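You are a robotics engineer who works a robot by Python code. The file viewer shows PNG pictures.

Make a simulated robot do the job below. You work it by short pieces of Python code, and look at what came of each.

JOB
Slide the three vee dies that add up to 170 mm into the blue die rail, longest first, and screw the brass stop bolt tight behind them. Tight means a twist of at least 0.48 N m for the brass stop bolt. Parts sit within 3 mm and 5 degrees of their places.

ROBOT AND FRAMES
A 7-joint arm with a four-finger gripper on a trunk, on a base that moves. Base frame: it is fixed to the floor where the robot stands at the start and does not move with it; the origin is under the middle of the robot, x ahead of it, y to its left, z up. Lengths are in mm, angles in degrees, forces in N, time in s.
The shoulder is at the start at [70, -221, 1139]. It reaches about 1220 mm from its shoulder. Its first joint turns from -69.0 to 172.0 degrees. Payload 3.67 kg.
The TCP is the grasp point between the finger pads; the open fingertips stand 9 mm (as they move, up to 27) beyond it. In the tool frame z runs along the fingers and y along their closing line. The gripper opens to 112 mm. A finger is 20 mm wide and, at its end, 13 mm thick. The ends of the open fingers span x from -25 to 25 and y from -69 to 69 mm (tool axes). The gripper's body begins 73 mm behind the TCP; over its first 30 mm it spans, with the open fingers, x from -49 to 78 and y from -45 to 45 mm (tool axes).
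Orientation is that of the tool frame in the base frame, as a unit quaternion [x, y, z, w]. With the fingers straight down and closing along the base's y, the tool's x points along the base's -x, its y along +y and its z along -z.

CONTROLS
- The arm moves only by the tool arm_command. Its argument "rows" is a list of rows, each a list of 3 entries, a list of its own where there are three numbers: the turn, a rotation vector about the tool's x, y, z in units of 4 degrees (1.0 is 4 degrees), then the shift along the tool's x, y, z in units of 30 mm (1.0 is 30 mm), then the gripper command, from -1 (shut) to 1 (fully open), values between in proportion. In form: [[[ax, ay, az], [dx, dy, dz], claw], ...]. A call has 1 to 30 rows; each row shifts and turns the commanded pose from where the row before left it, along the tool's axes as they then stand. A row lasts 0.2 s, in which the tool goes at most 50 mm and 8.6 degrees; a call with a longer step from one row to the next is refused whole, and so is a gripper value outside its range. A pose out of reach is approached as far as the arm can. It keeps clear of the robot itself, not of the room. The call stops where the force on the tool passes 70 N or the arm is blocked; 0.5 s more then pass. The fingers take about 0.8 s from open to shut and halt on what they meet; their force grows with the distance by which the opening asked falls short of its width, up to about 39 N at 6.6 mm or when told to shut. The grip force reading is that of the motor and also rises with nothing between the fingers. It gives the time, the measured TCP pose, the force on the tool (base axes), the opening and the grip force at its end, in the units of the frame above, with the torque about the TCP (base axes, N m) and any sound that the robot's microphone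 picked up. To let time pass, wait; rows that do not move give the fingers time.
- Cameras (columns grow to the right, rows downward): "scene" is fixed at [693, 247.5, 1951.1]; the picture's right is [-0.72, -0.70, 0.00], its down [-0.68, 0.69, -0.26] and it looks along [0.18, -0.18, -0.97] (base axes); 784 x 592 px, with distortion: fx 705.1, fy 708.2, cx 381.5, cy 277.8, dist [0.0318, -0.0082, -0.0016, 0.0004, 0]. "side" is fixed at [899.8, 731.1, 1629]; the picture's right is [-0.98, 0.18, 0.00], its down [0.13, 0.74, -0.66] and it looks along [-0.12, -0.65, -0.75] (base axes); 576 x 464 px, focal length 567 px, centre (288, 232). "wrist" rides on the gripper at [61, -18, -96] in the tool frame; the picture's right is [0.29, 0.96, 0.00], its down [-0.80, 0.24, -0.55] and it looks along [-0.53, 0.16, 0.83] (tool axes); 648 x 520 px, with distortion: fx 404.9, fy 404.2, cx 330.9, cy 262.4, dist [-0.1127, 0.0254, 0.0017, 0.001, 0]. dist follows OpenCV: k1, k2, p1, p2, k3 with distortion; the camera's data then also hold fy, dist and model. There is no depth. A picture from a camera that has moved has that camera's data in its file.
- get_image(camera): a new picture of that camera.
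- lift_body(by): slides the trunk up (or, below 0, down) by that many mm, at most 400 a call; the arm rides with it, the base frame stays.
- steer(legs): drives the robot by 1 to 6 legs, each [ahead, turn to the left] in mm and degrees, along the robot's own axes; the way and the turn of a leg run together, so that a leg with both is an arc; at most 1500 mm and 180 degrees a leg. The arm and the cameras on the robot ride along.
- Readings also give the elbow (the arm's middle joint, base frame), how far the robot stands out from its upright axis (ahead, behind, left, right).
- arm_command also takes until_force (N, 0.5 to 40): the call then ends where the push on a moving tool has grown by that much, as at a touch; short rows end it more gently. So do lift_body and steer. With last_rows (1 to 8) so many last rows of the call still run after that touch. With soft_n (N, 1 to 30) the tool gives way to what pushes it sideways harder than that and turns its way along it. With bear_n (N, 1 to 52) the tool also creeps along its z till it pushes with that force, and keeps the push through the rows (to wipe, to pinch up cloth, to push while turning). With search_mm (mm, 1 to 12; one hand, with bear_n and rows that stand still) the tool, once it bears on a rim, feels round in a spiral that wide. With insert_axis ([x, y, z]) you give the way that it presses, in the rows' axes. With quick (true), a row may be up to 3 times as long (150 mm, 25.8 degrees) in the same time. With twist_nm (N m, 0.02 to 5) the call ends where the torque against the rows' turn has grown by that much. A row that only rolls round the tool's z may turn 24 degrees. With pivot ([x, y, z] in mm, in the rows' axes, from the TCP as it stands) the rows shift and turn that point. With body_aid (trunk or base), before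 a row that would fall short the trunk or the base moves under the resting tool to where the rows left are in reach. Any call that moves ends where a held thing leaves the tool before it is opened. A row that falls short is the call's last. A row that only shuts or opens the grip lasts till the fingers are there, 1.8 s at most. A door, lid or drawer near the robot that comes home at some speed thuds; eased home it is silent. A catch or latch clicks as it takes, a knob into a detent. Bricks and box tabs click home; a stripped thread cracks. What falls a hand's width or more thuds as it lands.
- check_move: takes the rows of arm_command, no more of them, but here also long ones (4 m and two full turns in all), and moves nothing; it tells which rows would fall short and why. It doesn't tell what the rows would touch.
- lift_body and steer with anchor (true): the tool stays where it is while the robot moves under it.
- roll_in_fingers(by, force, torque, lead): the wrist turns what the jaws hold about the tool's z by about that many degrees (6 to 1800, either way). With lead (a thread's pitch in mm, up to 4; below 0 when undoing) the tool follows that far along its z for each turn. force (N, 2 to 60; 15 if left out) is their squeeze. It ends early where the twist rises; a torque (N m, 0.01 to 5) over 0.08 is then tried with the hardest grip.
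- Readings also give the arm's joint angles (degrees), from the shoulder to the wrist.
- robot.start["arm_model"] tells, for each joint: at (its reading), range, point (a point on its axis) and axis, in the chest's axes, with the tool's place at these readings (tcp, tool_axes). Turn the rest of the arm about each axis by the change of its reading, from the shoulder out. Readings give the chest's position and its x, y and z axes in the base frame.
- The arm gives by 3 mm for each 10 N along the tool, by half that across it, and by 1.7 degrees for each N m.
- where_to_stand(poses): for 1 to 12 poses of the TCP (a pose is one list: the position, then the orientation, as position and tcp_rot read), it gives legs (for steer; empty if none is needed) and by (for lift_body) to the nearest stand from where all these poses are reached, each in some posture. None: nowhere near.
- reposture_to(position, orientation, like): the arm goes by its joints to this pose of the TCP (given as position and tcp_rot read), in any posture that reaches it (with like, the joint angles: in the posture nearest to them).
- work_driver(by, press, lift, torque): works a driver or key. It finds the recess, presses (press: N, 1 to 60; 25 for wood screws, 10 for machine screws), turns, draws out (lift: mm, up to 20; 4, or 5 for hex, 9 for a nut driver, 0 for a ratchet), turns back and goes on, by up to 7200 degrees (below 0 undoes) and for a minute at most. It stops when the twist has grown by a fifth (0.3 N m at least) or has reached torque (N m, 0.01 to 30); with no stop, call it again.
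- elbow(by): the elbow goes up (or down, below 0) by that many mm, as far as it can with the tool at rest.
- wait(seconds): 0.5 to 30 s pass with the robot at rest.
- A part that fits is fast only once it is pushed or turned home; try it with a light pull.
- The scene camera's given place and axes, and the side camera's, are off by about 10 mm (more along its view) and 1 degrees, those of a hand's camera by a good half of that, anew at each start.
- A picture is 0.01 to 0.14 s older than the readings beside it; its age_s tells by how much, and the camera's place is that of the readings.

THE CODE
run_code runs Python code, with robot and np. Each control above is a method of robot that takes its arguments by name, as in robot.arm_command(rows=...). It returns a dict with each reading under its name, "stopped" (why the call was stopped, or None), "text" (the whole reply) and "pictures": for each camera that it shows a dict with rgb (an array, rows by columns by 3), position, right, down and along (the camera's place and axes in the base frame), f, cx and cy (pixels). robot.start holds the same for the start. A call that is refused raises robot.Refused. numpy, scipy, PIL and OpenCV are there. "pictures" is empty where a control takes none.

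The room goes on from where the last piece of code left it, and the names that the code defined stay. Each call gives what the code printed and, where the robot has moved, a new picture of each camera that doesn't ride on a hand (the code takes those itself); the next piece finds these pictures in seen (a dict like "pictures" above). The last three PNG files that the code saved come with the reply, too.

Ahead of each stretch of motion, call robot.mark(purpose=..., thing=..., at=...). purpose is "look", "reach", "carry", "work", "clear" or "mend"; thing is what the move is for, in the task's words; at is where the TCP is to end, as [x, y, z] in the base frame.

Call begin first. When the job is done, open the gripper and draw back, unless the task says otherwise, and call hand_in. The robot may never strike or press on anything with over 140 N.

Request:
begin()

```text
The code runs in /workdir/runs/start0.
clock: 0.0
position: [587.0, -440.3, 1199.5]
tcp_rot: [-0.001, 1.0, 0.0, -0.001]
contact_force: [0.5, -0.8, 1.3]
wrist_torque: [-0.03, 0.01, 0.01]
opening: 112.2
gripper_force: 0.0
joint angles: [167.9, -0.3, -26.3, 110.9, 6.6, -58.5, -29.1]
elbow: [212.3, -235.3, 1642.0]
trunk travel left (down, up): [-587.0, 253.0]
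robot x, y, heading: [4.1, -0.6, -0.1]
stands out: [654.0, 280.0, 300.0, 518.0]
chest position: [-0.8, -0.7, 1138.0]
chest axes: [[1.0, 0.0, -0.0001], [0.0, 1.0, 0.0004], [0.0001, -0.0004, 1.0]]
at 0 s; pictures: scene, side
```

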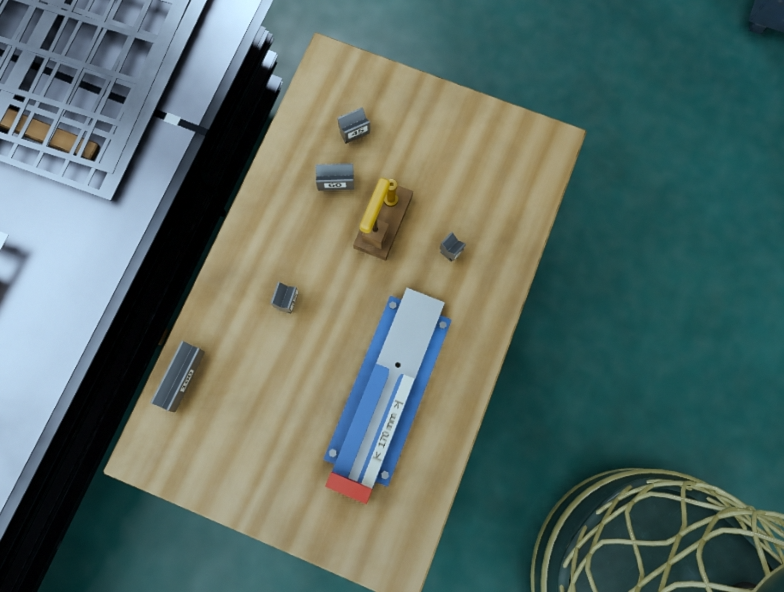

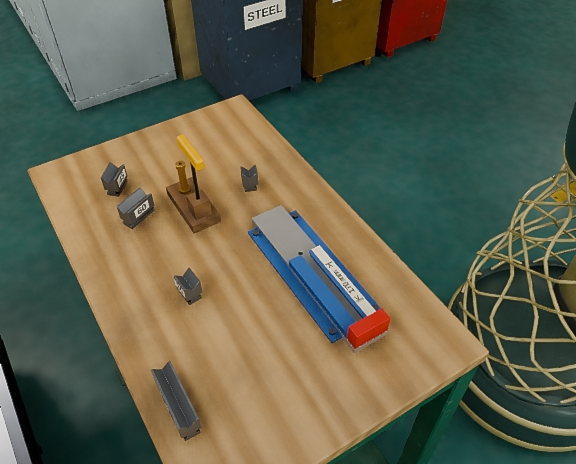

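```python
from PIL import Image
import cv2
s=robot.start
print(s.keys())
for k,v in s.items():
    if k not in('pictures','text'): print(k,v)
for c,p in s['pictures'].items():
    print(c,{k:v for k,v in p.items() if k!='rgb'})
def crop(rgb,box,sc,name):
    im=Image.fromarray(rgb).crop(box)
    im=im.resize((int(im.width*sc),int(im.height*sc)),Image.BICUBIC)
    im.save(name)
crop(s['pictures']['scene']['rgb'],(250,90,490,330),4.5,'a.png')
crop(s['pictures']['scene']['rgb'],(130,270,480,520),3.5,'b.png')
crop(s['pictures']['side']['rgb'],(80,120,410,450),3.5,'c.png')
```

```text
dict_keys(['stopped', 'text', 'clock', 'position', 'tcp_rot', 'contact_force', 'wrist_torque', 'opening', 'gripper_force', 'joint angles', 'elbow', 'trunk travel left (down, up)', 'robot x, y, heading', 'stands out', 'chest position', 'chest axes', 'pictures', 'arm_model'])
stopped None
clock 0.0
position [587.0, -440.3, 1199.5]
tcp_rot [-0.001, 1.0, 0.0, -0.001]
contact_force [0.5, -0.8, 1.3]
wrist_torque [-0.03, 0.01, 0.01]
opening 112.2
gripper_force 0.0
joint angles [167.9, -0.3, -26.3, 110.9, 6.6, -58.5, -29.1]
elbow [212.3, -235.3, 1642.0]
trunk travel left (down, up) [-587.0, 253.0]
robot x, y, heading [4.1, -0.6, -0.1]
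stands out [654.0, 280.0, 300.0, 518.0]
chest position [-0.8, -0.7, 1138.0]
chest axes [[1.0, 0.0, -0.0001], [0.0, 1.0, 0.0004], [0.0001, -0.0004, 1.0]]
arm_model {'at': [167.89, -0.3, -26.25, 110.87, 6.56, -58.53, -29.13], 'range': [[-66.0, 170.0], [-23.0, 147.0], [-147.0, 147.0], [2.0, 144.0], [-164.0, 164.0], [-115.0, 115.0], [-172.0, 172.0]], 'point': [[69.9, -135.8, 0.1], [69.9, -221.1, 0.2], [102.6, -220.2, 152.7], [211.0, -234.3, 501.8], [344.0, -303.7, 452.6], [587.3, -439.2, 282.3], [587.3, -439.3, 227.3]], 'axis': [[0.0, -1.0, 0.0004], [0.9778, -0.0001, -0.2097], [0.2097, 0.0056, 0.9777], [0.4315, 0.8968, -0.0977], [0.7451, -0.4153, -0.5218], [-0.4868, -0.8735, 0.0002], [0.0002, -0.0003, -1.0]], 'slides': [False, False, False, False, False, False, False], 'tcp': [587.3, -439.3, 60.8], 'tool_axes': [[-1.0, 0.0, -0.0002], [0.0, 1.0, -0.0003], [0.0002, -0.0003, -1.0]]}
scene {'position': array([ 693. ,  247.5, 1951.1]), 'right': array([-0.7154, -0.6987,  0.    ]), 'down': array([-0.6751,  0.6913, -0.2575]), 'along': array([ 0.1799, -0.1842, -0.9663]), 'f': 705.1, 'cx': 381.5, 'cy': 277.8, 'fy': 708.2, 'dist': array([ 0.0318, -0.0082, -0.0016,  0.0004,  0.    ]), 'model': 'radial', 'age_s': 0.126}
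wrist {'position': array([ 527.1, -459.6, 1294.6]), 'right': array([-2.891e-01,  9.573e-01, -5.000e-04]), 'down': array([0.7966, 0.2408, 0.5544]), 'along': array([ 0.5309,  0.1599, -0.8323]), 'f': 404.9, 'cx': 330.9, 'cy': 262.4, 'fy': 404.2, 'dist': array([-0.1127,  0.0254,  0.0017,  0.001 ,  0.    ]), 'model': 'radial', 'age_s': 0.107}
side {'position': array([ 899.8,  731.1, 1629. ]), 'right': array([-0.9845,  0.1752,  0.    ]), 'down': array([ 0.131 ,  0.7364, -0.6637]), 'along': array([-0.1163, -0.6534, -0.748 ]), 'f': 567.1, 'cx': 288.0, 'cy': 232.0, 'age_s': 0.128}
at 0 s; pictures: a.png, b.png, c.png
```

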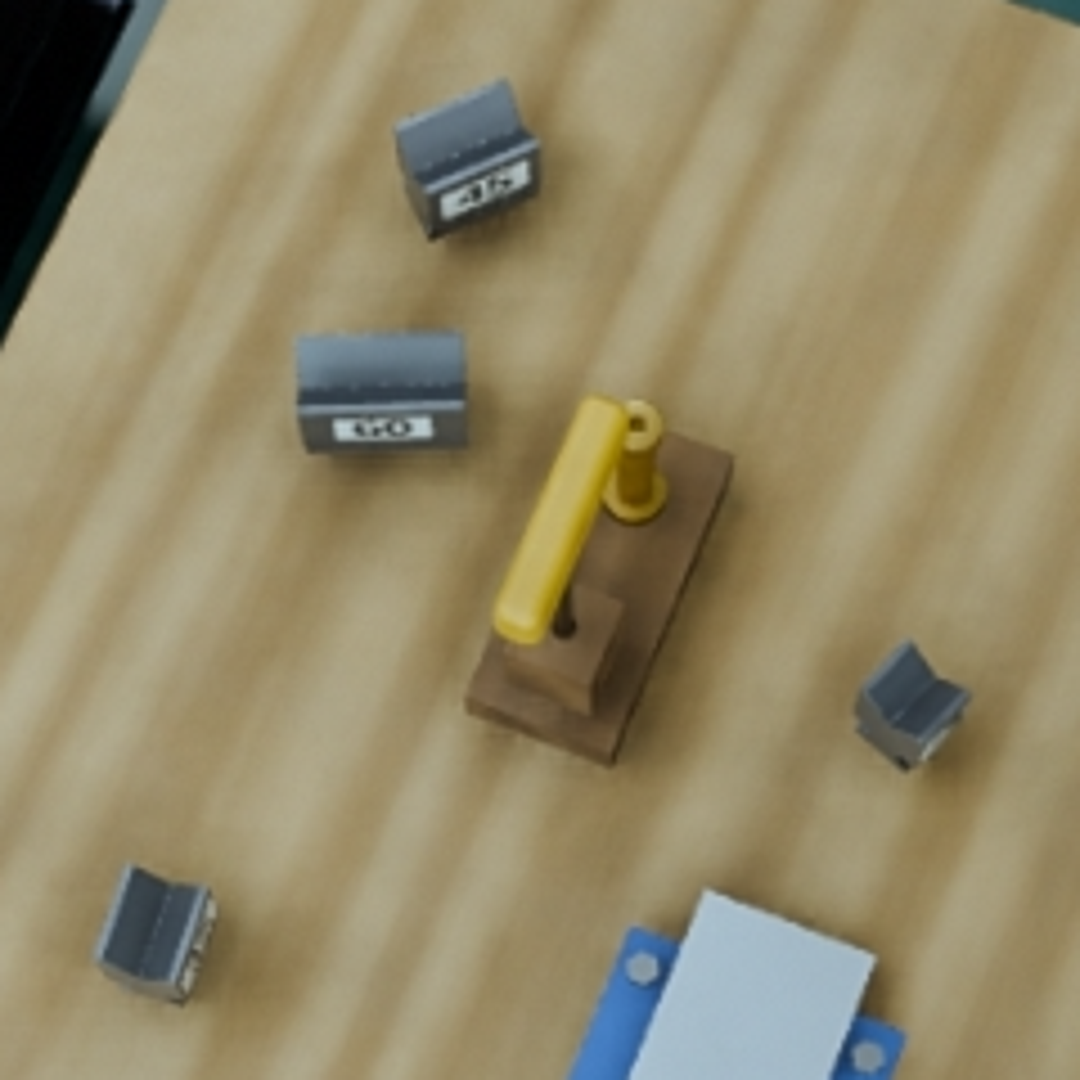

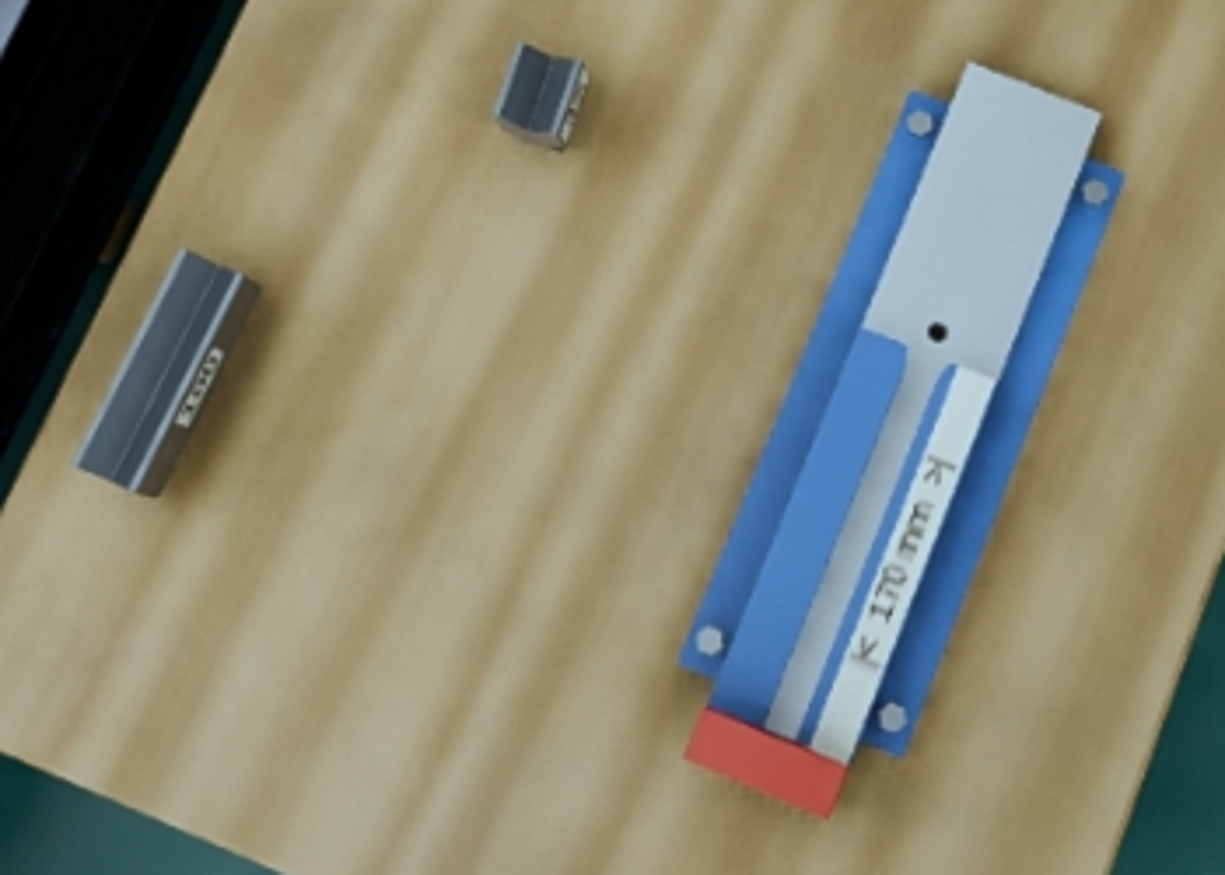

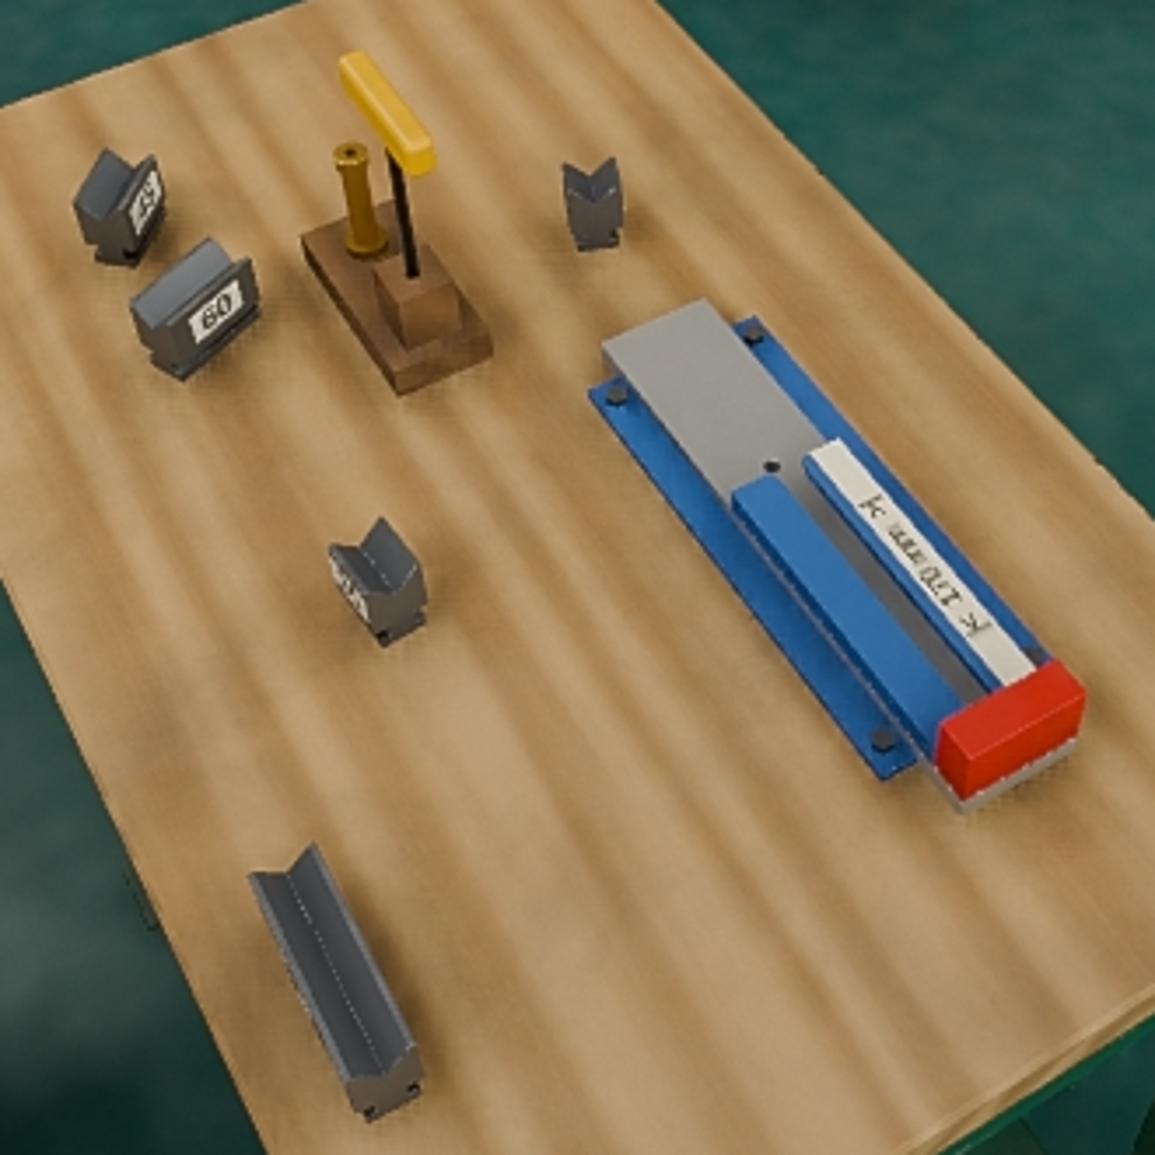

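```python
from scipy.spatial.transform import Rotation as Rot
from scipy.optimize import least_squares
np.set_printoptions(precision=2,suppress=True,linewidth=150)
P0=s['pictures']
def Kd(p):
    K=np.array([[p['f'],0,p['cx']],[0,p.get('fy',p['f']),p['cy']],[0,0,1.]])
    return K,np.array(p.get('dist',np.zeros(5)),float)
def Rc(p): 
    M=np.array([p['right'],p['down'],p['along']],float)
    u,_,vt=np.linalg.svd(M); return u@vt
def ray(p,uv):
    K,d=Kd(p)
    x=cv2.undistortPointsIter(np.array([[uv]],float),K,d,None,None,(3,50,1e-9))[0,0]
    r=Rc(p).T@np.array([x[0],x[1],1.]); return np.array(p['position'],float),r/np.linalg.norm(r)
def proj(p,X):
    K,d=Kd(p); X=np.atleast_2d(np.array(X,float))
    Y=(X-np.array(p['position']))@Rc(p).T
    return cv2.projectPoints(Y,np.zeros(3),np.zeros(3),K,d)[0][:,0]
def onz(p,uv,z):
    o,r=ray(p,uv); return o+r*(z-o[2])/r[2]
def tri(obs):
    A=np.zeros((3,3));b=np.zeros(3);rs=[]
    for p,uv in obs:
        o,r=ray(p,uv);M=np.eye(3)-np.outer(r,r);A+=M;b+=M@o;rs.append((o,M))
    X=np.linalg.solve(A,b)
    return X,[round(float(np.linalg.norm(M@(X-o))),1) for o,M in rs]
def ca(u,v): return (250+(u+.5)/4.5-.5,90+(v+.5)/4.5-.5)
def cb(u,v): return (130+(u+.5)/3.5-.5,270+(v+.5)/3.5-.5)
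def cc(u,v): return (80+(u+.5)/3.5-.5,120+(v+.5)/3.5-.5)
pairs={'hole':(cb(937,331),cc(771,466)),'plateA':(cb(970,62),cc(602,343)),'plateB':(cb(1102,116),cc(704,298)),
'redA':(cb(685,755),cc(969,762)),'redB':(cb(829,819),cc(1086,696)),'redC':(cb(707,709),cc(940,722)),'redD':(cb(848,767),cc(1057,659)),
'bolt':(ca(637,424),cc(351,153)),'keyhole':(ca(564,628),cc(412,273)),
'b1':(cb(919,123),cc(616,396)),'b2':(cb(1095,191),cc(753,334)),'b3':(cb(709,640),cc(884,739)),
't1':((317,33),(28,170)),'t2':((586,130),(242,95))}
for k,(a,b) in pairs.items(): print(k,*tri([(P0['scene'],a),(P0['side'],b)]))
Image.fromarray(P0['wrist']['rgb']).resize((1296,1040),Image.BICUBIC).save('a.png')
```

```text
hole [775.94 125.14 880.07] [4.8, 4.8]
plateA [847.47  28.76 880.5 ] [6.0, 6.0]
plateB [789.33   5.11 879.14] [5.2, 5.2]
redA [729.21 322.24 912.23] [3.1, 3.1]
redB [670.99 298.97 910.6 ] [2.6, 2.6]
redC [736.13 303.1  914.6 ] [2.3, 2.3]
redD [678.96 279.64 912.6 ] [3.1, 3.1]
bolt [962.6  -54.75 956.48] [7.3, 7.3]
keyhole [938.63   5.88 925.21] [6.2, 6.2]
b1 [845.    64.18 878.01] [5.8, 5.8]
b2 [768.35  31.41 875.13] [5.7, 5.7]
b3 [755.5  285.38 879.09] [3.8, 3.8]
t1 [1270.97 -191.68  868.7 ] [9.2, 9.2]
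t2 [ 819.39 -380.91  860.44] [9.6, 9.6]
at 0 s; pictures: a.png
```

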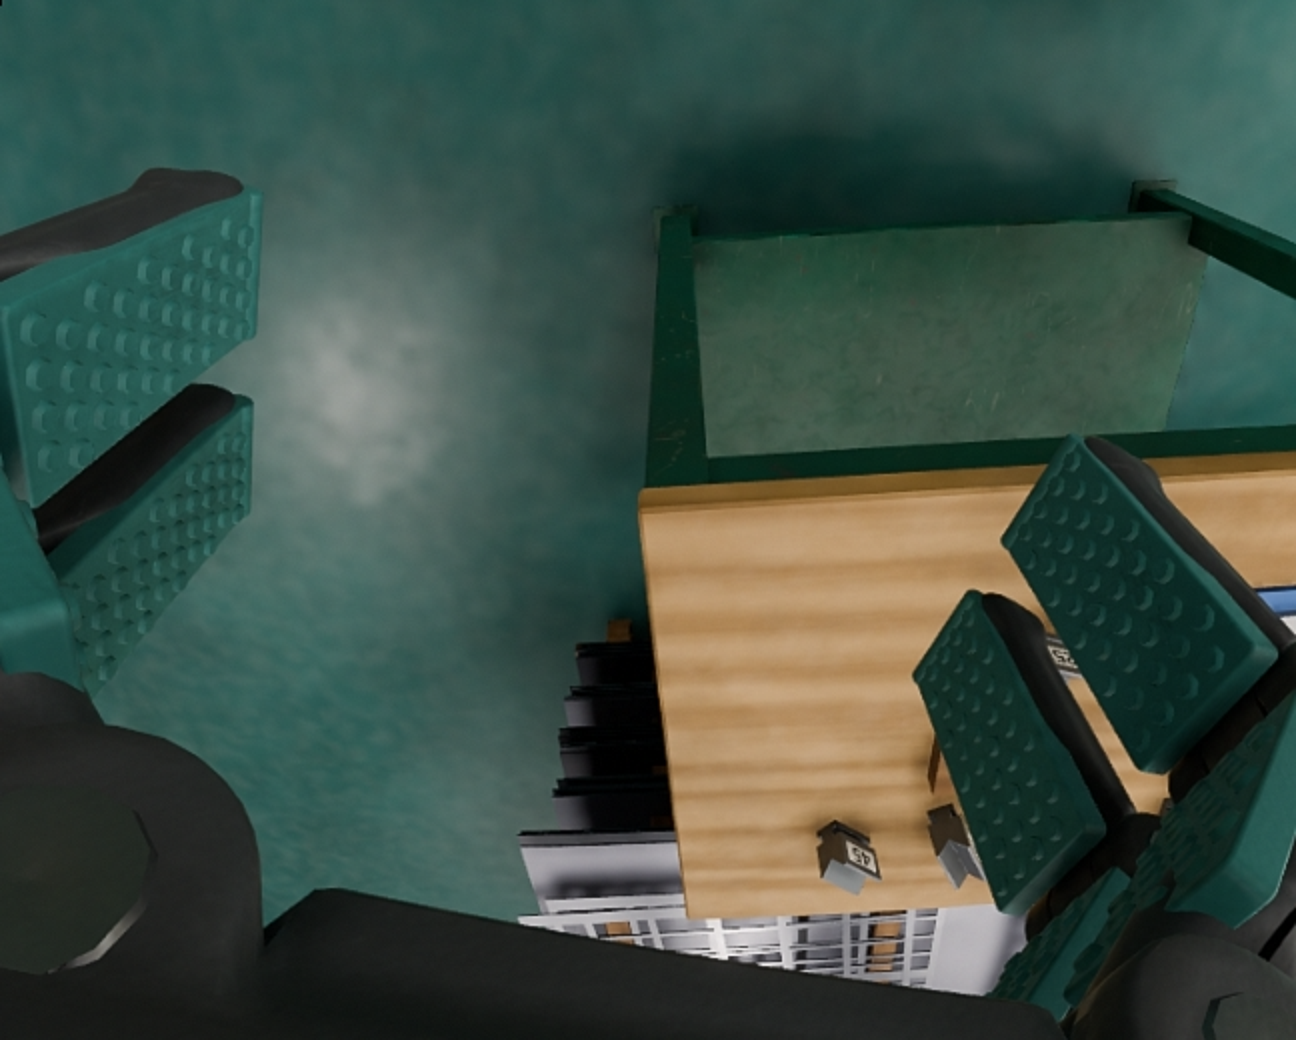

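```python
from PIL import ImageDraw
def zoom(p,c,half,sc,grid=10,pts=None,lines=None,gain=1.0):
    rgb=p['rgb'] if isinstance(p,dict) else p
    if np.isscalar(half): half=(half,half)
    x0,y0=int(c[0]-half[0]),int(c[1]-half[1])
    if gain!=1: rgb=(255*(rgb/255.)**(1/gain)).astype(np.uint8)
    im=Image.fromarray(rgb).crop((x0,y0,x0+2*half[0],y0+2*half[1])).resize((int(2*half[0]*sc),int(2*half[1]*sc)),Image.BICUBIC)
    d=ImageDraw.Draw(im)
    f=lambda u,v:((u-x0+.5)*sc,(v-y0+.5)*sc)
    if grid:
        for u in range((x0//grid+1)*grid,x0+2*half[0],grid):
            X=f(u,0)[0]; d.line([(X,0),(X,8)],fill=(255,0,0)); d.text((X-8,9),str(u),fill=(255,0,0))
            for v in range((y0//grid+1)*grid,y0+2*half[1],grid):
                X,Y=f(u,v); d.rectangle([X-1,Y-1,X,Y],fill=(255,0,0))
        for v in range((y0//grid+1)*grid,y0+2*half[1],grid):
            Y=f(0,v)[1]; d.line([(0,Y),(8,Y)],fill=(255,0,0)); d.text((10,Y-5),str(v),fill=(255,0,0))
    if pts is not None:
        for q in pts:
            X,Y=f(*q); d.ellipse([X-2,Y-2,X+2,Y+2],outline=(0,255,0))
    if lines is not None:
        for L in lines: d.line([f(*q) for q in L],fill=(0,255,0))
    return im
def tile(ims,name,cols=2):
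    w=max(i.width for i in ims);h=max(i.height for i in ims)
    rows=(len(ims)+cols-1)//cols
    T=Image.new('RGB',(w*cols,h*rows))
    for k,i in enumerate(ims): T.paste(i,((k%cols)*w,(k//cols)*h))
    T.save(name)
S,D,W0=P0['scene'],P0['side'],P0['wrist']
tile([zoom(S,(178,376),45,8),zoom(D,(176,400),45,8)],'a.png')
tile([zoom(S,(354,125),24,12),zoom(D,(114,179),24,12),zoom(S,(452,246),24,12),zoom(D,(249,178),24,12)],'b.png')
tile([zoom(S,(285,297),24,12),zoom(D,(188,286),24,12),zoom(W0,(424,428),24,12),zoom(W0,(532,328),24,12)],'c.png')
```

```text
at 0 s; pictures: a.png, b.png, c.png
```

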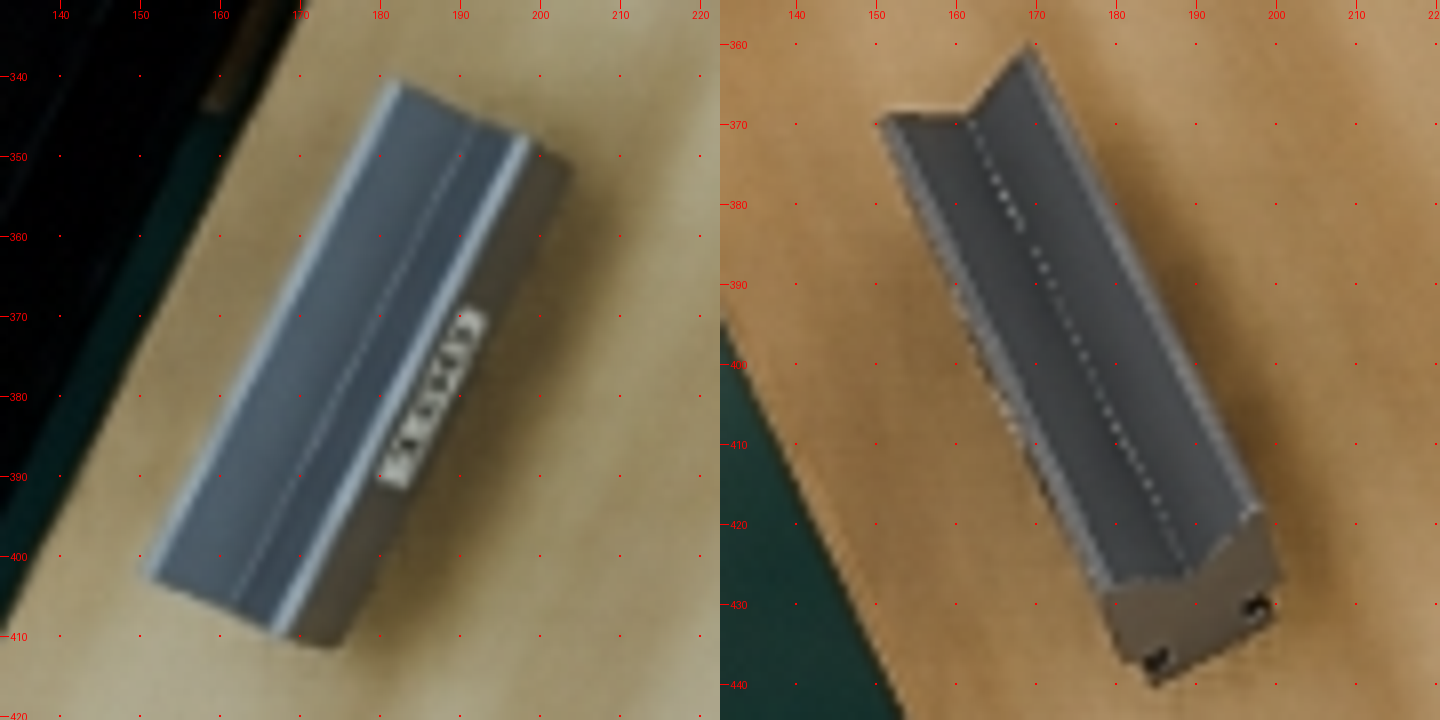

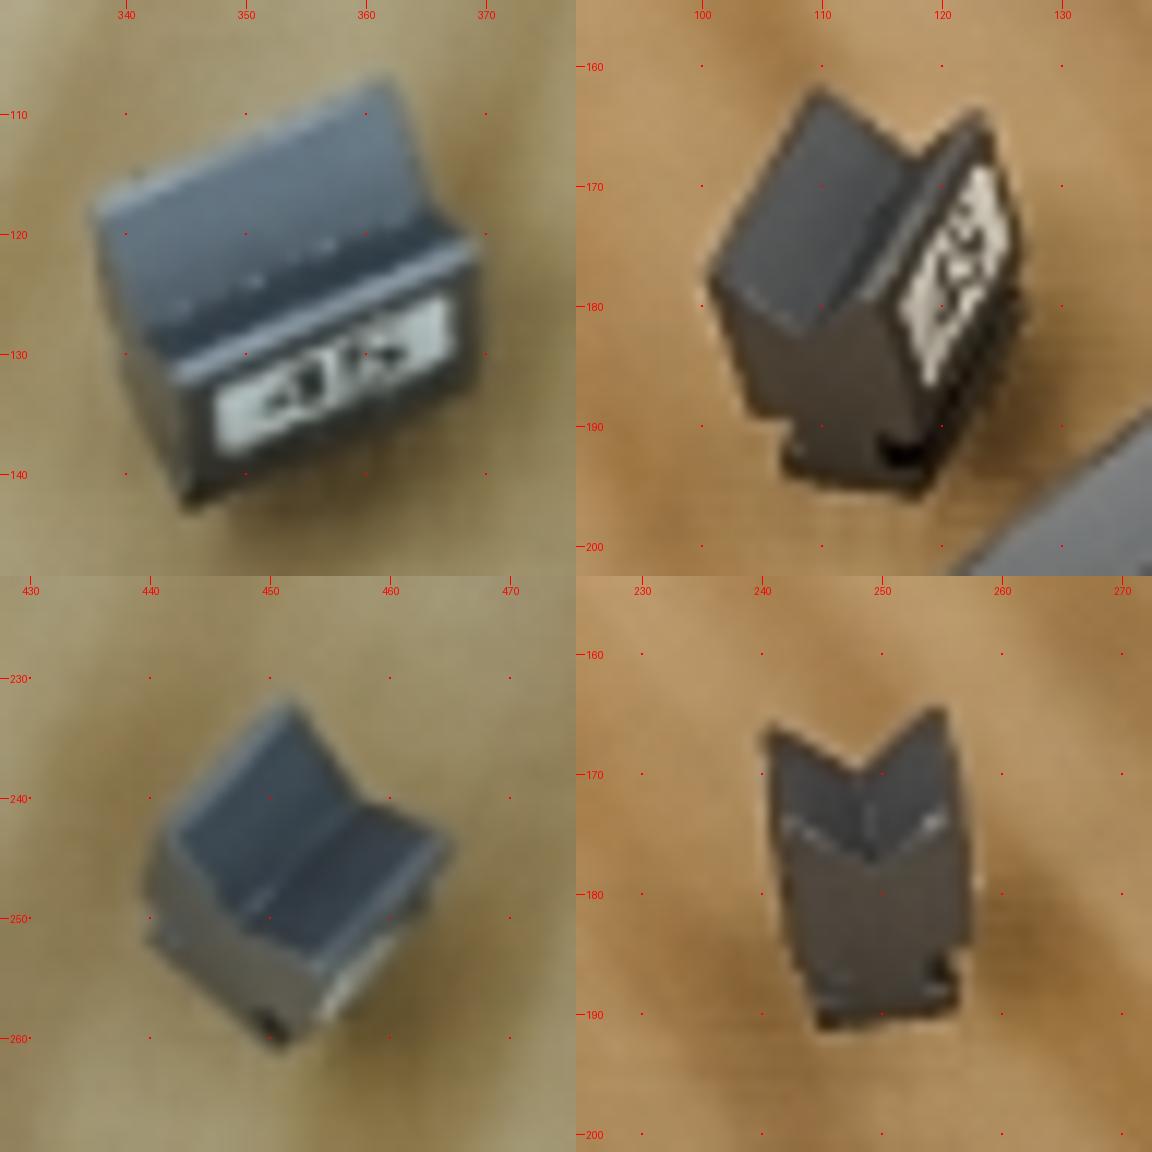

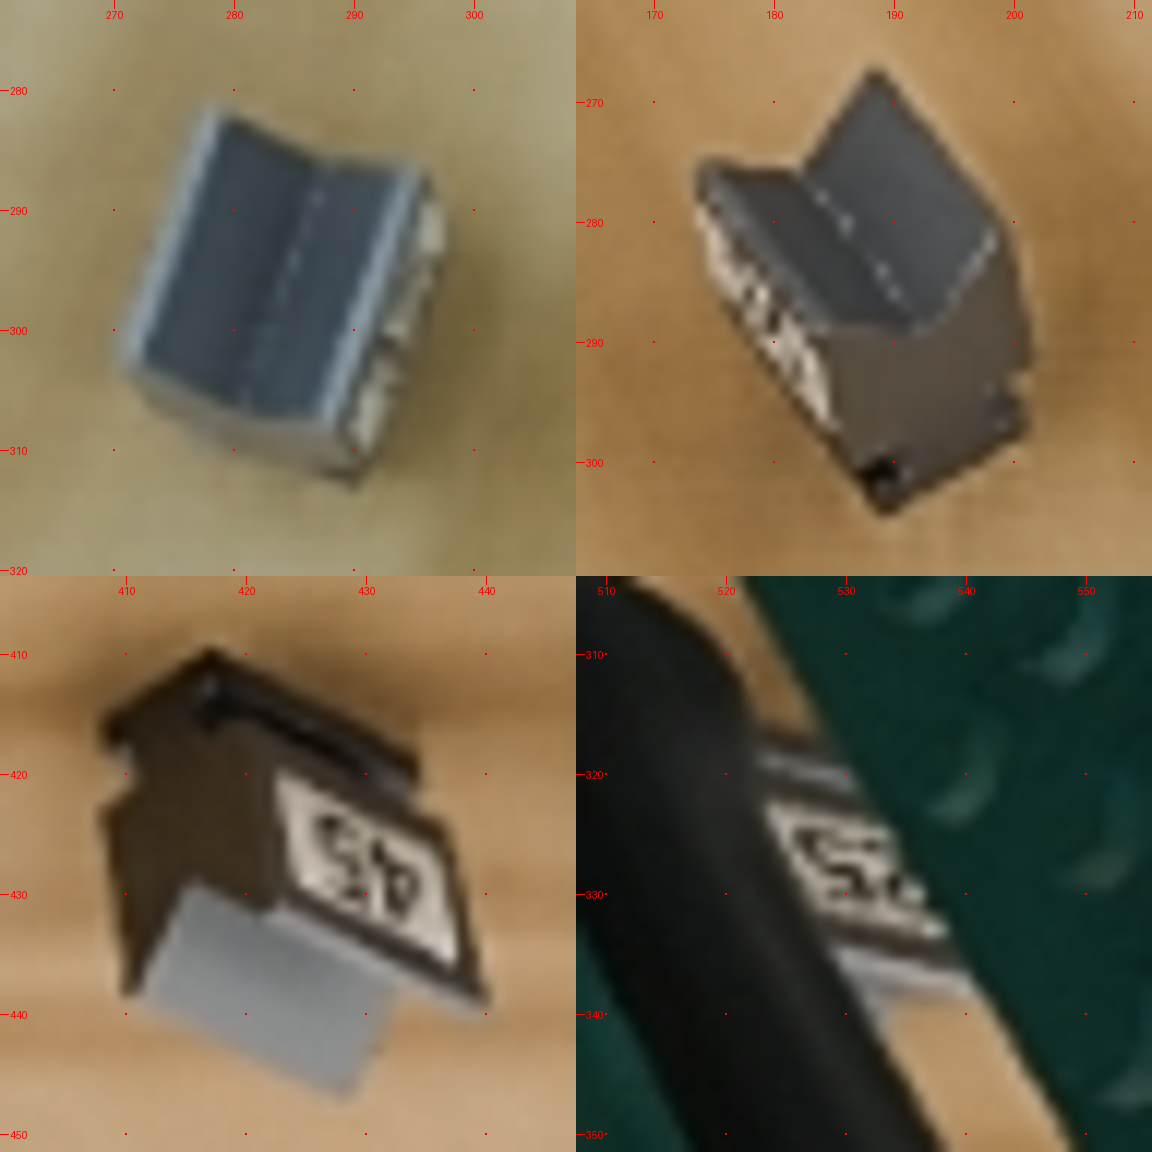

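```python
tile([zoom(S,(410,335),55,7),zoom(D,(290,240),55,7)],'a.png')
tile([zoom(S,(360,465),45,8),zoom(D,(360,320),45,8)],'b.png')
tile([zoom(S,(384,218),50,7),zoom(D,(193,183),50,7)],'c.png')
```

```text
at 0 s; pictures: a.png, b.png, c.png
```

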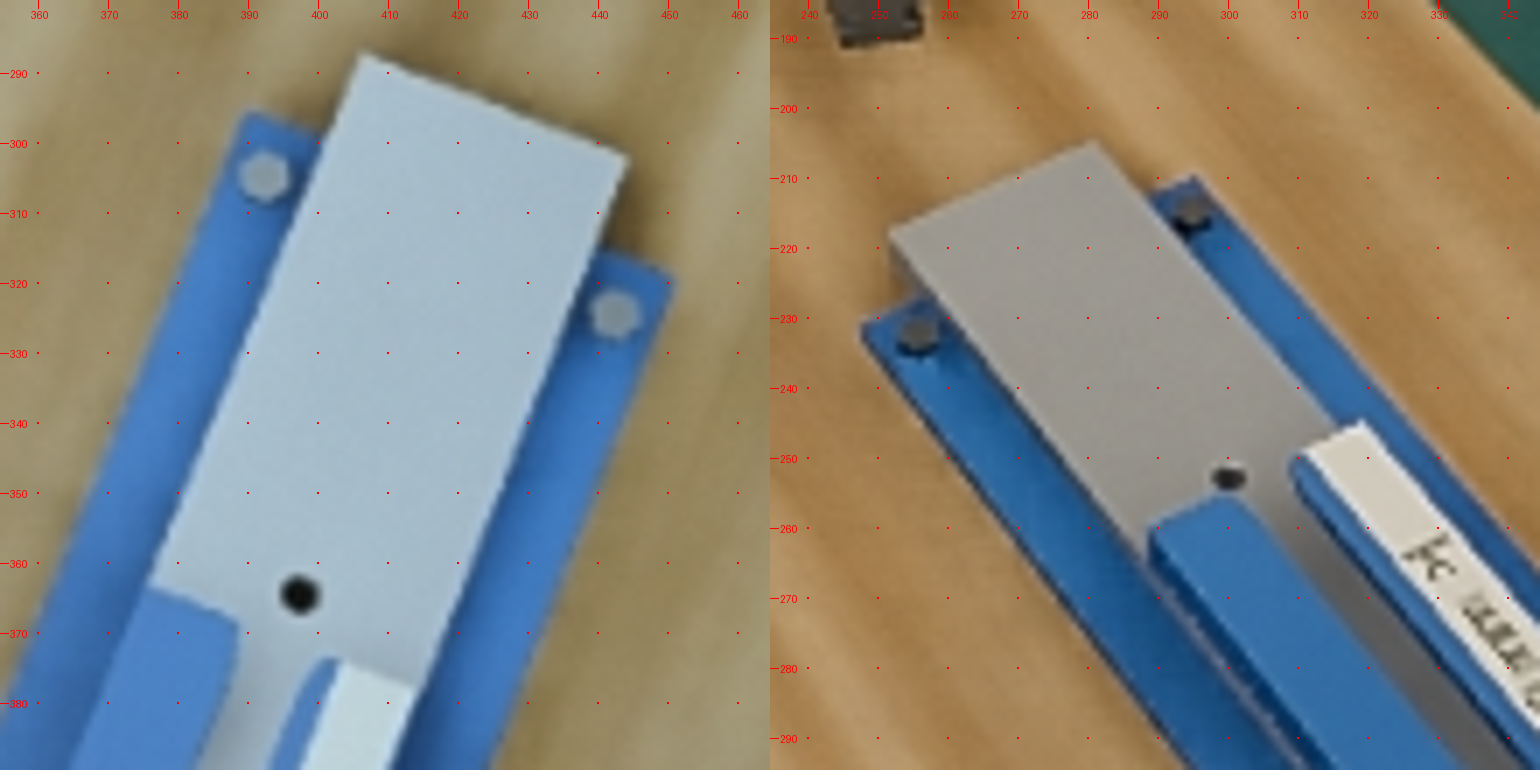

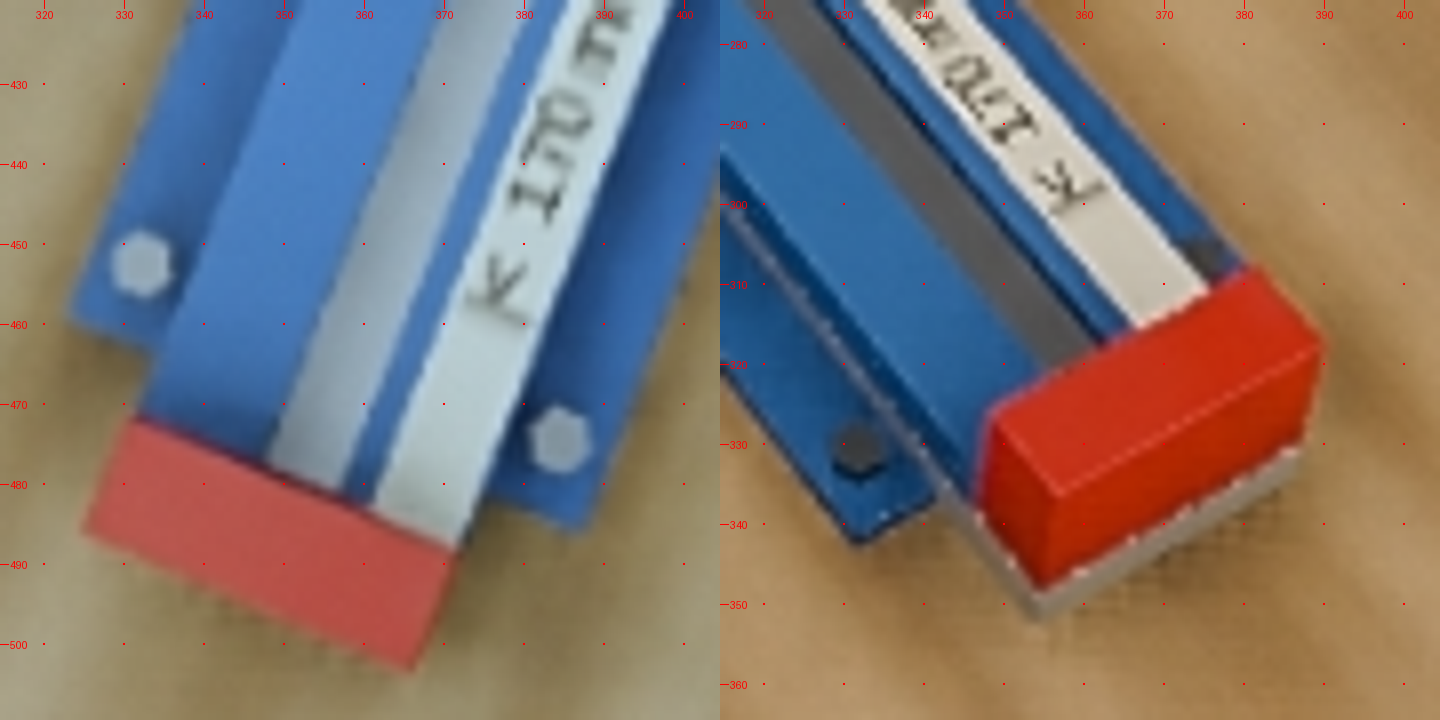

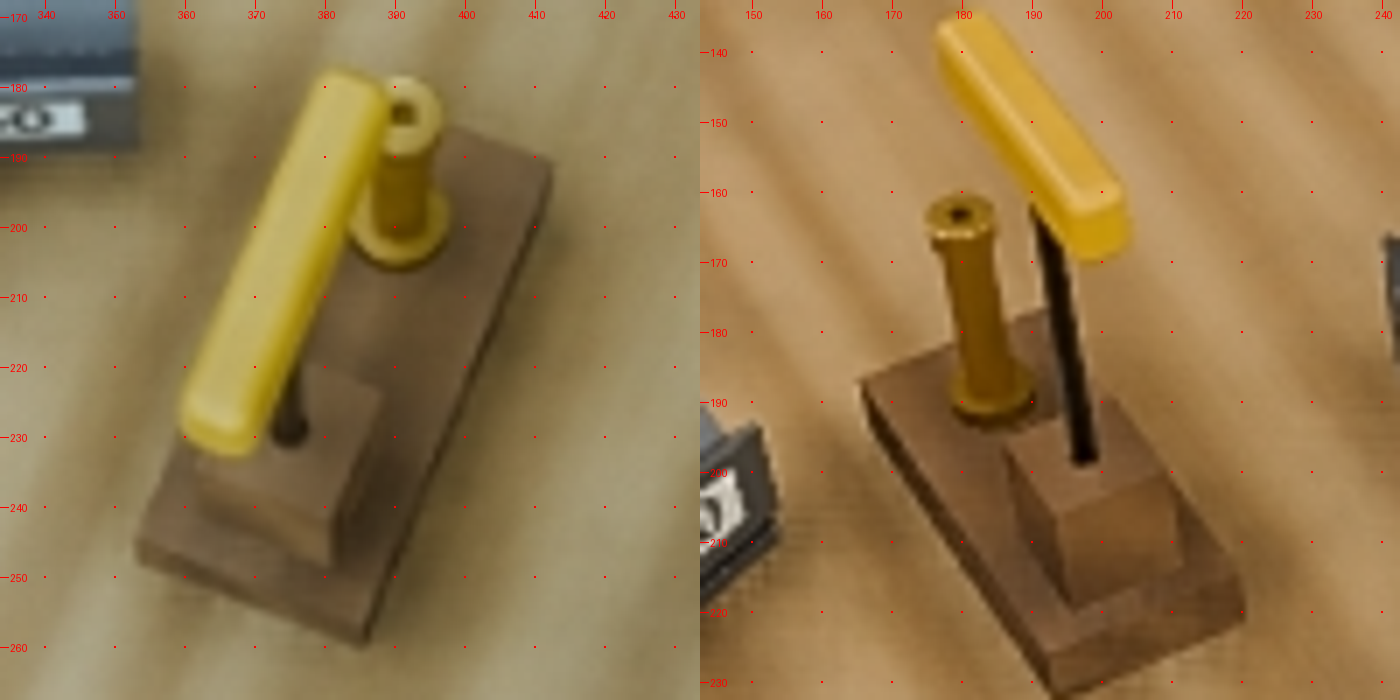

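```python
tile([zoom(S,(317,35),16,12),zoom(S,(584,131),16,12),zoom(S,(106,471),16,12),zoom(D,(30,171),16,12),zoom(D,(242,97),16,12),zoom(D,(485,353),16,12),zoom(W0,(345,457),16,12),zoom(W0,(322,252),16,12),zoom(W0,(632,305),16,12)],'a.png',3)
```

```text
at 0 s; pictures: a.png
```

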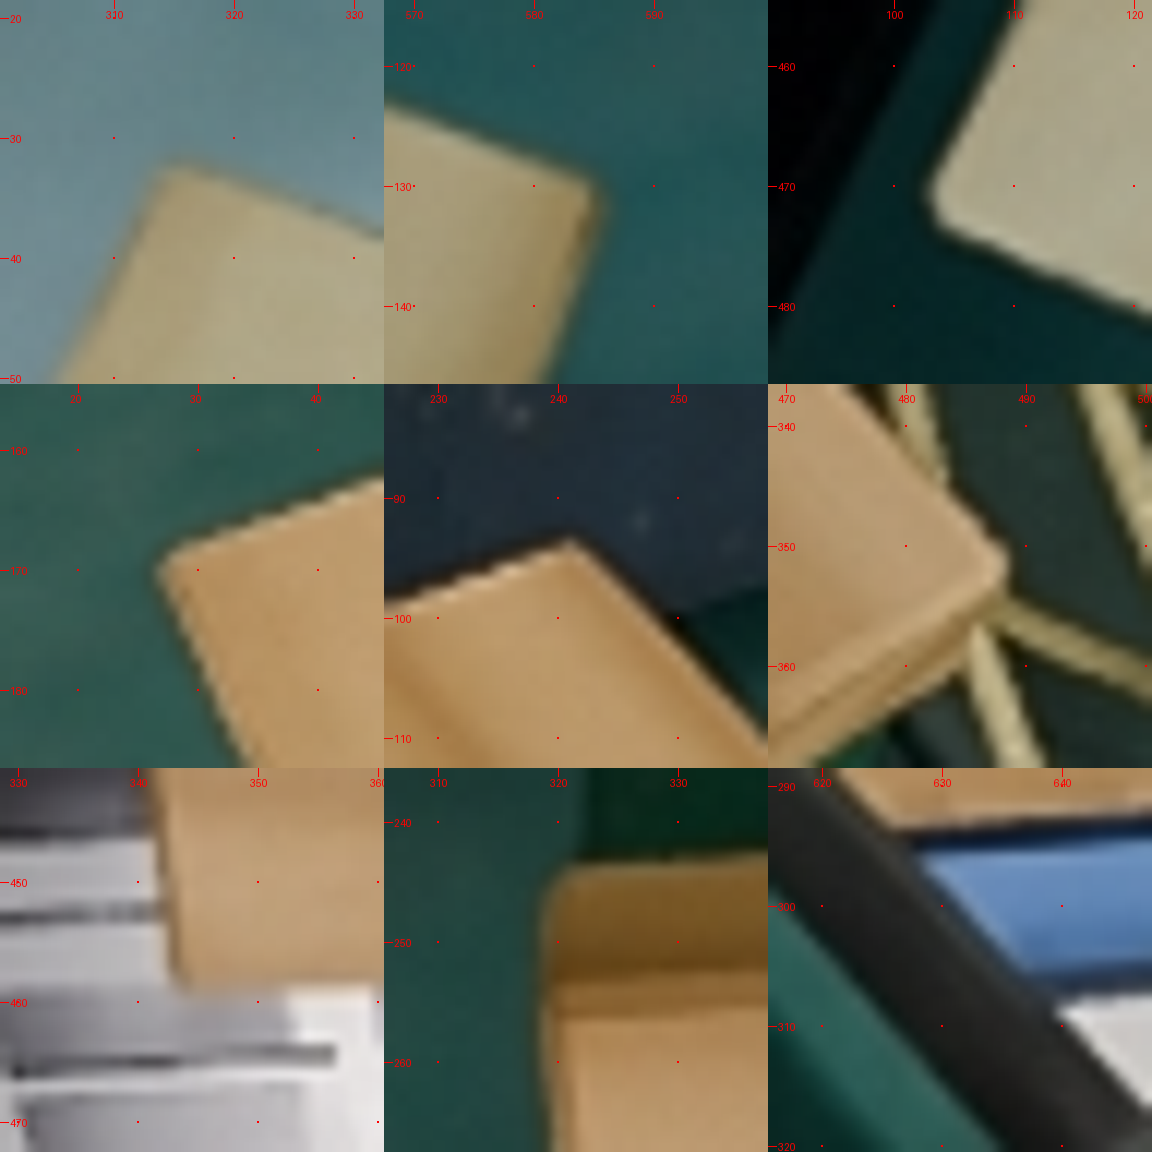

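```python
PAR={};PRI={}
def par(n,v,sig=None):
    PAR[n]=float(v); PRI[n]=(float(v),sig if sig else 100.)
for c,(sp,sr) in {'scene':(7,.7),'side':(7,.7),'wr':(3.5,.4)}.items():
    for i in range(3): par(f'{c}_t{i}',0,sp*(1.5 if i==2 else 1)); par(f'{c}_r{i}',0,sr)
PICS={'S':('scene',S),'D':('side',D)}
def addw(n,p,sp=.6,sr=.12):
    PICS[n]=('wr',p)
    for i in range(3): par(f'{n}_t{i}',0,sp); par(f'{n}_r{i}',0,sr)
addw('W0',W0)
def corr(p,c,q=None,n=None):
    q=q or PAR
    R=Rc(p); t=np.array([q[f'{c}_t{i}'] for i in range(3)]); r=np.array([q[f'{c}_r{i}'] for i in range(3)])
    if n and f'{n}_t0' in q:
        t=t+[q[f'{n}_t{i}'] for i in range(3)]; r=r+[q[f'{n}_r{i}'] for i in range(3)]
    R2=Rot.from_rotvec(np.radians(r)).as_matrix().T@R
    o=dict(p); o['position']=np.array(p['position'])+R.T@t; o['right'],o['down'],o['along']=R2
    return o
def cam(n,q=None):
    c,p=PICS[n]; return corr(p,c,q,n)
def loc(q,o,u,v,z):
    a=np.radians(q[o+'_a']); c,s_=np.cos(a),np.sin(a)
    return np.array([q[o+'_x']+c*u-s_*v,q[o+'_y']+s_*u+c*v,q['zt']+z])
par('zt',865)
for n,v in dict(rail_x=776,rail_y=125,rail_a=112,La=117,Wp=62,hp=15,Ls=180,Le=200,hr=45,ub1=-80,ub2=155,vb=41,hb=10,ul=12,hl=28,Wd=30,Hd=45).items(): par(n,v)
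PT={}
PT['hole']=lambda q:loc(q,'rail',0,0,q['hp'])
for nm,sg in (('A',-1),('B',1)):
    PT['plate'+nm]=lambda q,sg=sg:loc(q,'rail',-q['La'],sg*q['Wp']/2,q['hp'])
    PT['redI'+nm]=lambda q,sg=sg:loc(q,'rail',q['Ls'],sg*q['Wp']/2,q['hr'])
    PT['redO'+nm]=lambda q,sg=sg:loc(q,'rail',q['Le'],sg*q['Wp']/2,q['hr'])
    PT['redOb'+nm]=lambda q,sg=sg:loc(q,'rail',q['Le'],sg*q['Wp']/2,q['hp'])
    PT['b1'+nm]=lambda q,sg=sg:loc(q,'rail',q['ub1'],sg*q['vb'],q['hb'])
    PT['b2'+nm]=lambda q,sg=sg:loc(q,'rail',q['ub2'],sg*q['vb'],q['hb'])
    PT['lip'+nm]=lambda q,sg=sg:loc(q,'rail',q['ul'],sg*q['Wp']/2,q['hl'])
OBS=[]
def ob(pt,sig=.4,**kw):
    for k,v in kw.items(): OBS.append((pt,k,np.array(v,float),sig))
ob('hole',S=(397.3,364.5),D=(300,252.8),sig=.25)
ob('plateA',S=(406.2,286.8),D=(251.4,217.4)); ob('plateB',S=(444.6,301.9),D=(280.8,204.5))
ob('redIA',S=(331.4,471.5),D=(348.2,325.7)); ob('redIB',S=(372.2,488.7),D=(381.6,307.4))
ob('redOA',S=(324.6,486),D=(356.8,336.4)); ob('redOB',S=(366.2,503.7),D=(390,317.2))
ob('redObA',D=(354.6,348.4)); ob('redObB',D=(387.2,330.0))
ob('b1A',S=(392.4,304.8),D=(255.8,232)); ob('b1B',S=(442.4,324.4),D=(294.9,214.3))
ob('b2A',S=(332.2,452.5),D=(331.8,330)); ob('b2B',S=(384.4,474.4))
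ob('lipA',S=(375.6,363.2),D=(288.6,259.8)); ob('lipB',S=(413.8,378),D=(319,244.5))
def die(n,x,y,a,L):
    par(n+'_x',x);par(n+'_y',y);par(n+'_a',a);par(n+'_L',L)
    for su,cu in((1,'p'),(-1,'m')):
        for sv,cv in((1,'p'),(-1,'m')):
            PT[f'{n}{cu}{cv}']=lambda q,su=su,sv=sv:loc(q,n,su*q[n+'_L']/2,sv*q['Wd']/2,q['Hd'])
            PT[f'{n}{cu}{cv}b']=lambda q,su=su,sv=sv:loc(q,n,su*q[n+'_L']/2,sv*q['Wf']/2,0)
par('Wf',27)
die('d100',1000,370,110,100);die('d45',1110,-130,67,45);die('d25',840,-70,90,25);die('d35',960,170,117,35)
ob('d100mm',S=(181.2,340.2),D=(150.3,369.2));ob('d100mp',S=(199,347.6),D=(169.3,359.6));ob('d100pp',S=(168.2,410.5),D=(198.3,418));ob('d100pm',S=(149.8,402.3),D=(178,428.6))
ob('d100pmb',D=(184.4,440.5));ob('d100ppb',D=(200.3,431.8))
ob('d45pm',S=(336.8,117.6),D=(100.3,177.6),W0=(428.3,447.4));ob('d45mm',S=(361.8,106.6),D=(109.3,161.6),W0=(409.8,438.5))
ob('d45mp',S=(369.6,121.5),D=(123.5,163.7),W0=(422.3,430.6));ob('d45pp',S=(344.2,132.8),D=(114.4,179.3),W0=(440.4,439.3))
ob('d45ppb',S=(345,143.3),D=(118.2,196.2),W0=(434.2,418.2));ob('d45pmb',D=(106.8,194.2));ob('d45mpb',W0=(417,409.5));ob('d45mmb',W0=(407.8,415.5))
ob('d25mm',S=(451.6,231.3),D=(240.2,165.8));ob('d25mp',S=(465.2,243.8),D=(255.2,164.3));ob('d25pp',S=(453.8,255.2),D=(256,173.5));ob('d25pm',S=(440.6,242.4),D=(241,174.3))
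ob('d25pmb',S=(439.6,251.8),D=(244.5,191.5));ob('d25ppb',S=(450.8,261.4),D=(256.5,189.8))
ob('d35mm',S=(277.4,281.2),D=(173.4,275));ob('d35mp',S=(295.6,286.4),D=(188.6,266.8));ob('d35pp',S=(288.5,308.2),D=(199.2,280.3));ob('d35pm',S=(270.2,302.5),D=(183.4,289))
def free(n,X):
    for i,c in enumerate('xyz'): par(f'{n}_{c}',X[i])
    PT[n]=lambda q:np.array([q[n+'_x'],q[n+'_y'],q[n+'_z']])
def freez(n,X,dz=0):
    for i,c in enumerate('xy'): par(f'{n}_{c}',X[i])
    PT[n]=lambda q:np.array([q[n+'_x'],q[n+'_y'],q['zt']+dz])
freez('t1',(1270,-190),-2);freez('t2',(820,-380),-2)
ob('t1',S=(314.6,31.2),D=(26,169),W0=(342.8,459.4),sig=1);ob('t2',S=(586,129.4),D=(241.3,93.2),W0=(319,255),sig=1.)
free('bolt',(962,-55,956));ob('bolt',S=(391,183.9),D=(179.5,163.2))
free('keyhole',(938,6,925));ob('keyhole',S=(374.8,228.8),D=(197.3,197.9),sig=.6)
EXTRA=[]
def solve(show=True,thr=1.0):
    names=list(PAR); x0=np.array([PAR[n] for n in names]); m=np.array([PRI[n][0] for n in names]); sg=np.array([PRI[n][1] for n in names])
    by={}
    for o in OBS: by.setdefault(o[1],[]).append(o)
    def res(x,raw=False):
        q=dict(zip(names,x)); out=[]; rr=[]
        for k,os in by.items():
            uv=proj(cam(k,q),[PT[o[0]](q) for o in os]); e=uv-np.array([o[2] for o in os])
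            out.append((e/np.array([o[3] for o in os])[:,None]).ravel()); rr+=[(o[0],k,ee) for o,ee in zip(os,e)]
        if raw: return rr
        for f in EXTRA: out.append(np.atleast_1d(f(q)))
        out.append((x-m)/sg); return np.concatenate(out)
    r=least_squares(res,x0,loss='soft_l1',f_scale=2.,x_scale='jac',max_nfev=40)
    PAR.update(zip(names,map(float,r.x)))
    global SD,COV
    COV=np.linalg.inv(r.jac.T@r.jac); SD=dict(zip(names,np.sqrt(np.diag(COV))))
    rr=res(r.x,True); print('rms px',np.sqrt(np.mean([e@e for _,_,e in rr])/2).round(2))
    for a,b,e in rr:
        if np.linalg.norm(e)>thr: print('  ',a,b,e)
    if show: print('; '.join(f'{n}={PAR[n]:.2f}±{SD[n]:.1f}' for n in names if not (n[0]=='W' and n[1].isdigit())))
solve()
```

```text
rms px 0.22
scene_t0=7.09±5.7; scene_r0=-0.67±0.2; scene_t1=-3.35±5.0; scene_r1=0.38±0.3; scene_t2=3.37±6.7; scene_r2=0.72±0.3; side_t0=-0.10±5.1; side_r0=-0.11±0.1; side_t1=3.20±5.5; side_r1=0.18±0.2; side_t2=-7.67±7.5; side_r2=0.01±0.3; wr_t0=0.58±3.4; wr_r0=-0.15±0.3; wr_t1=0.55±3.3; wr_r1=0.00±0.3; wr_t2=0.46±4.5; wr_r2=-0.28±0.3; zt=850.59±6.7; rail_x=766.03±4.1; rail_y=119.61±4.3; rail_a=111.62±0.3; La=119.14±1.0; Wp=63.49±0.6; hp=10.80±1.0; Ls=182.50±1.5; Le=204.20±1.6; hr=46.49±1.2; ub1=-84.40±0.9; ub2=158.24±1.3; vb=42.09±0.4; hb=9.71±1.1; ul=11.82±0.6; hl=24.75±1.3; Wd=29.26±0.3; Hd=44.89±0.6; Wf=23.83±0.5; d100_x=993.05±5.0; d100_y=362.35±5.5; d100_a=110.29±0.4; d100_L=100.34±0.9; d45_x=1088.50±5.5; d45_y=-116.74±4.4; d45_a=69.12±0.5; d45_L=45.37±0.5; d25_x=830.33±4.3; d25_y=-73.81±4.0; d25_a=88.85±0.8; d25_L=25.17±0.6; d35_x=963.81±4.7; d35_y=166.18±4.6; d35_a=116.55±0.7; d35_L=34.66±0.6; t1_x=1272.30±7.0; t1_y=-206.58±5.1; t2_x=807.39±4.7; t2_y=-391.00±4.4; bolt_x=956.40±4.8; bolt_y=-65.71±4.2; bolt_z=937.90±6.5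; keyhole_x=932.47±4.7; keyhole_y=-4.56±4.3; keyhole_z=904.36±6.8
at 0 s; pictures: none, as the robot has not moved
```

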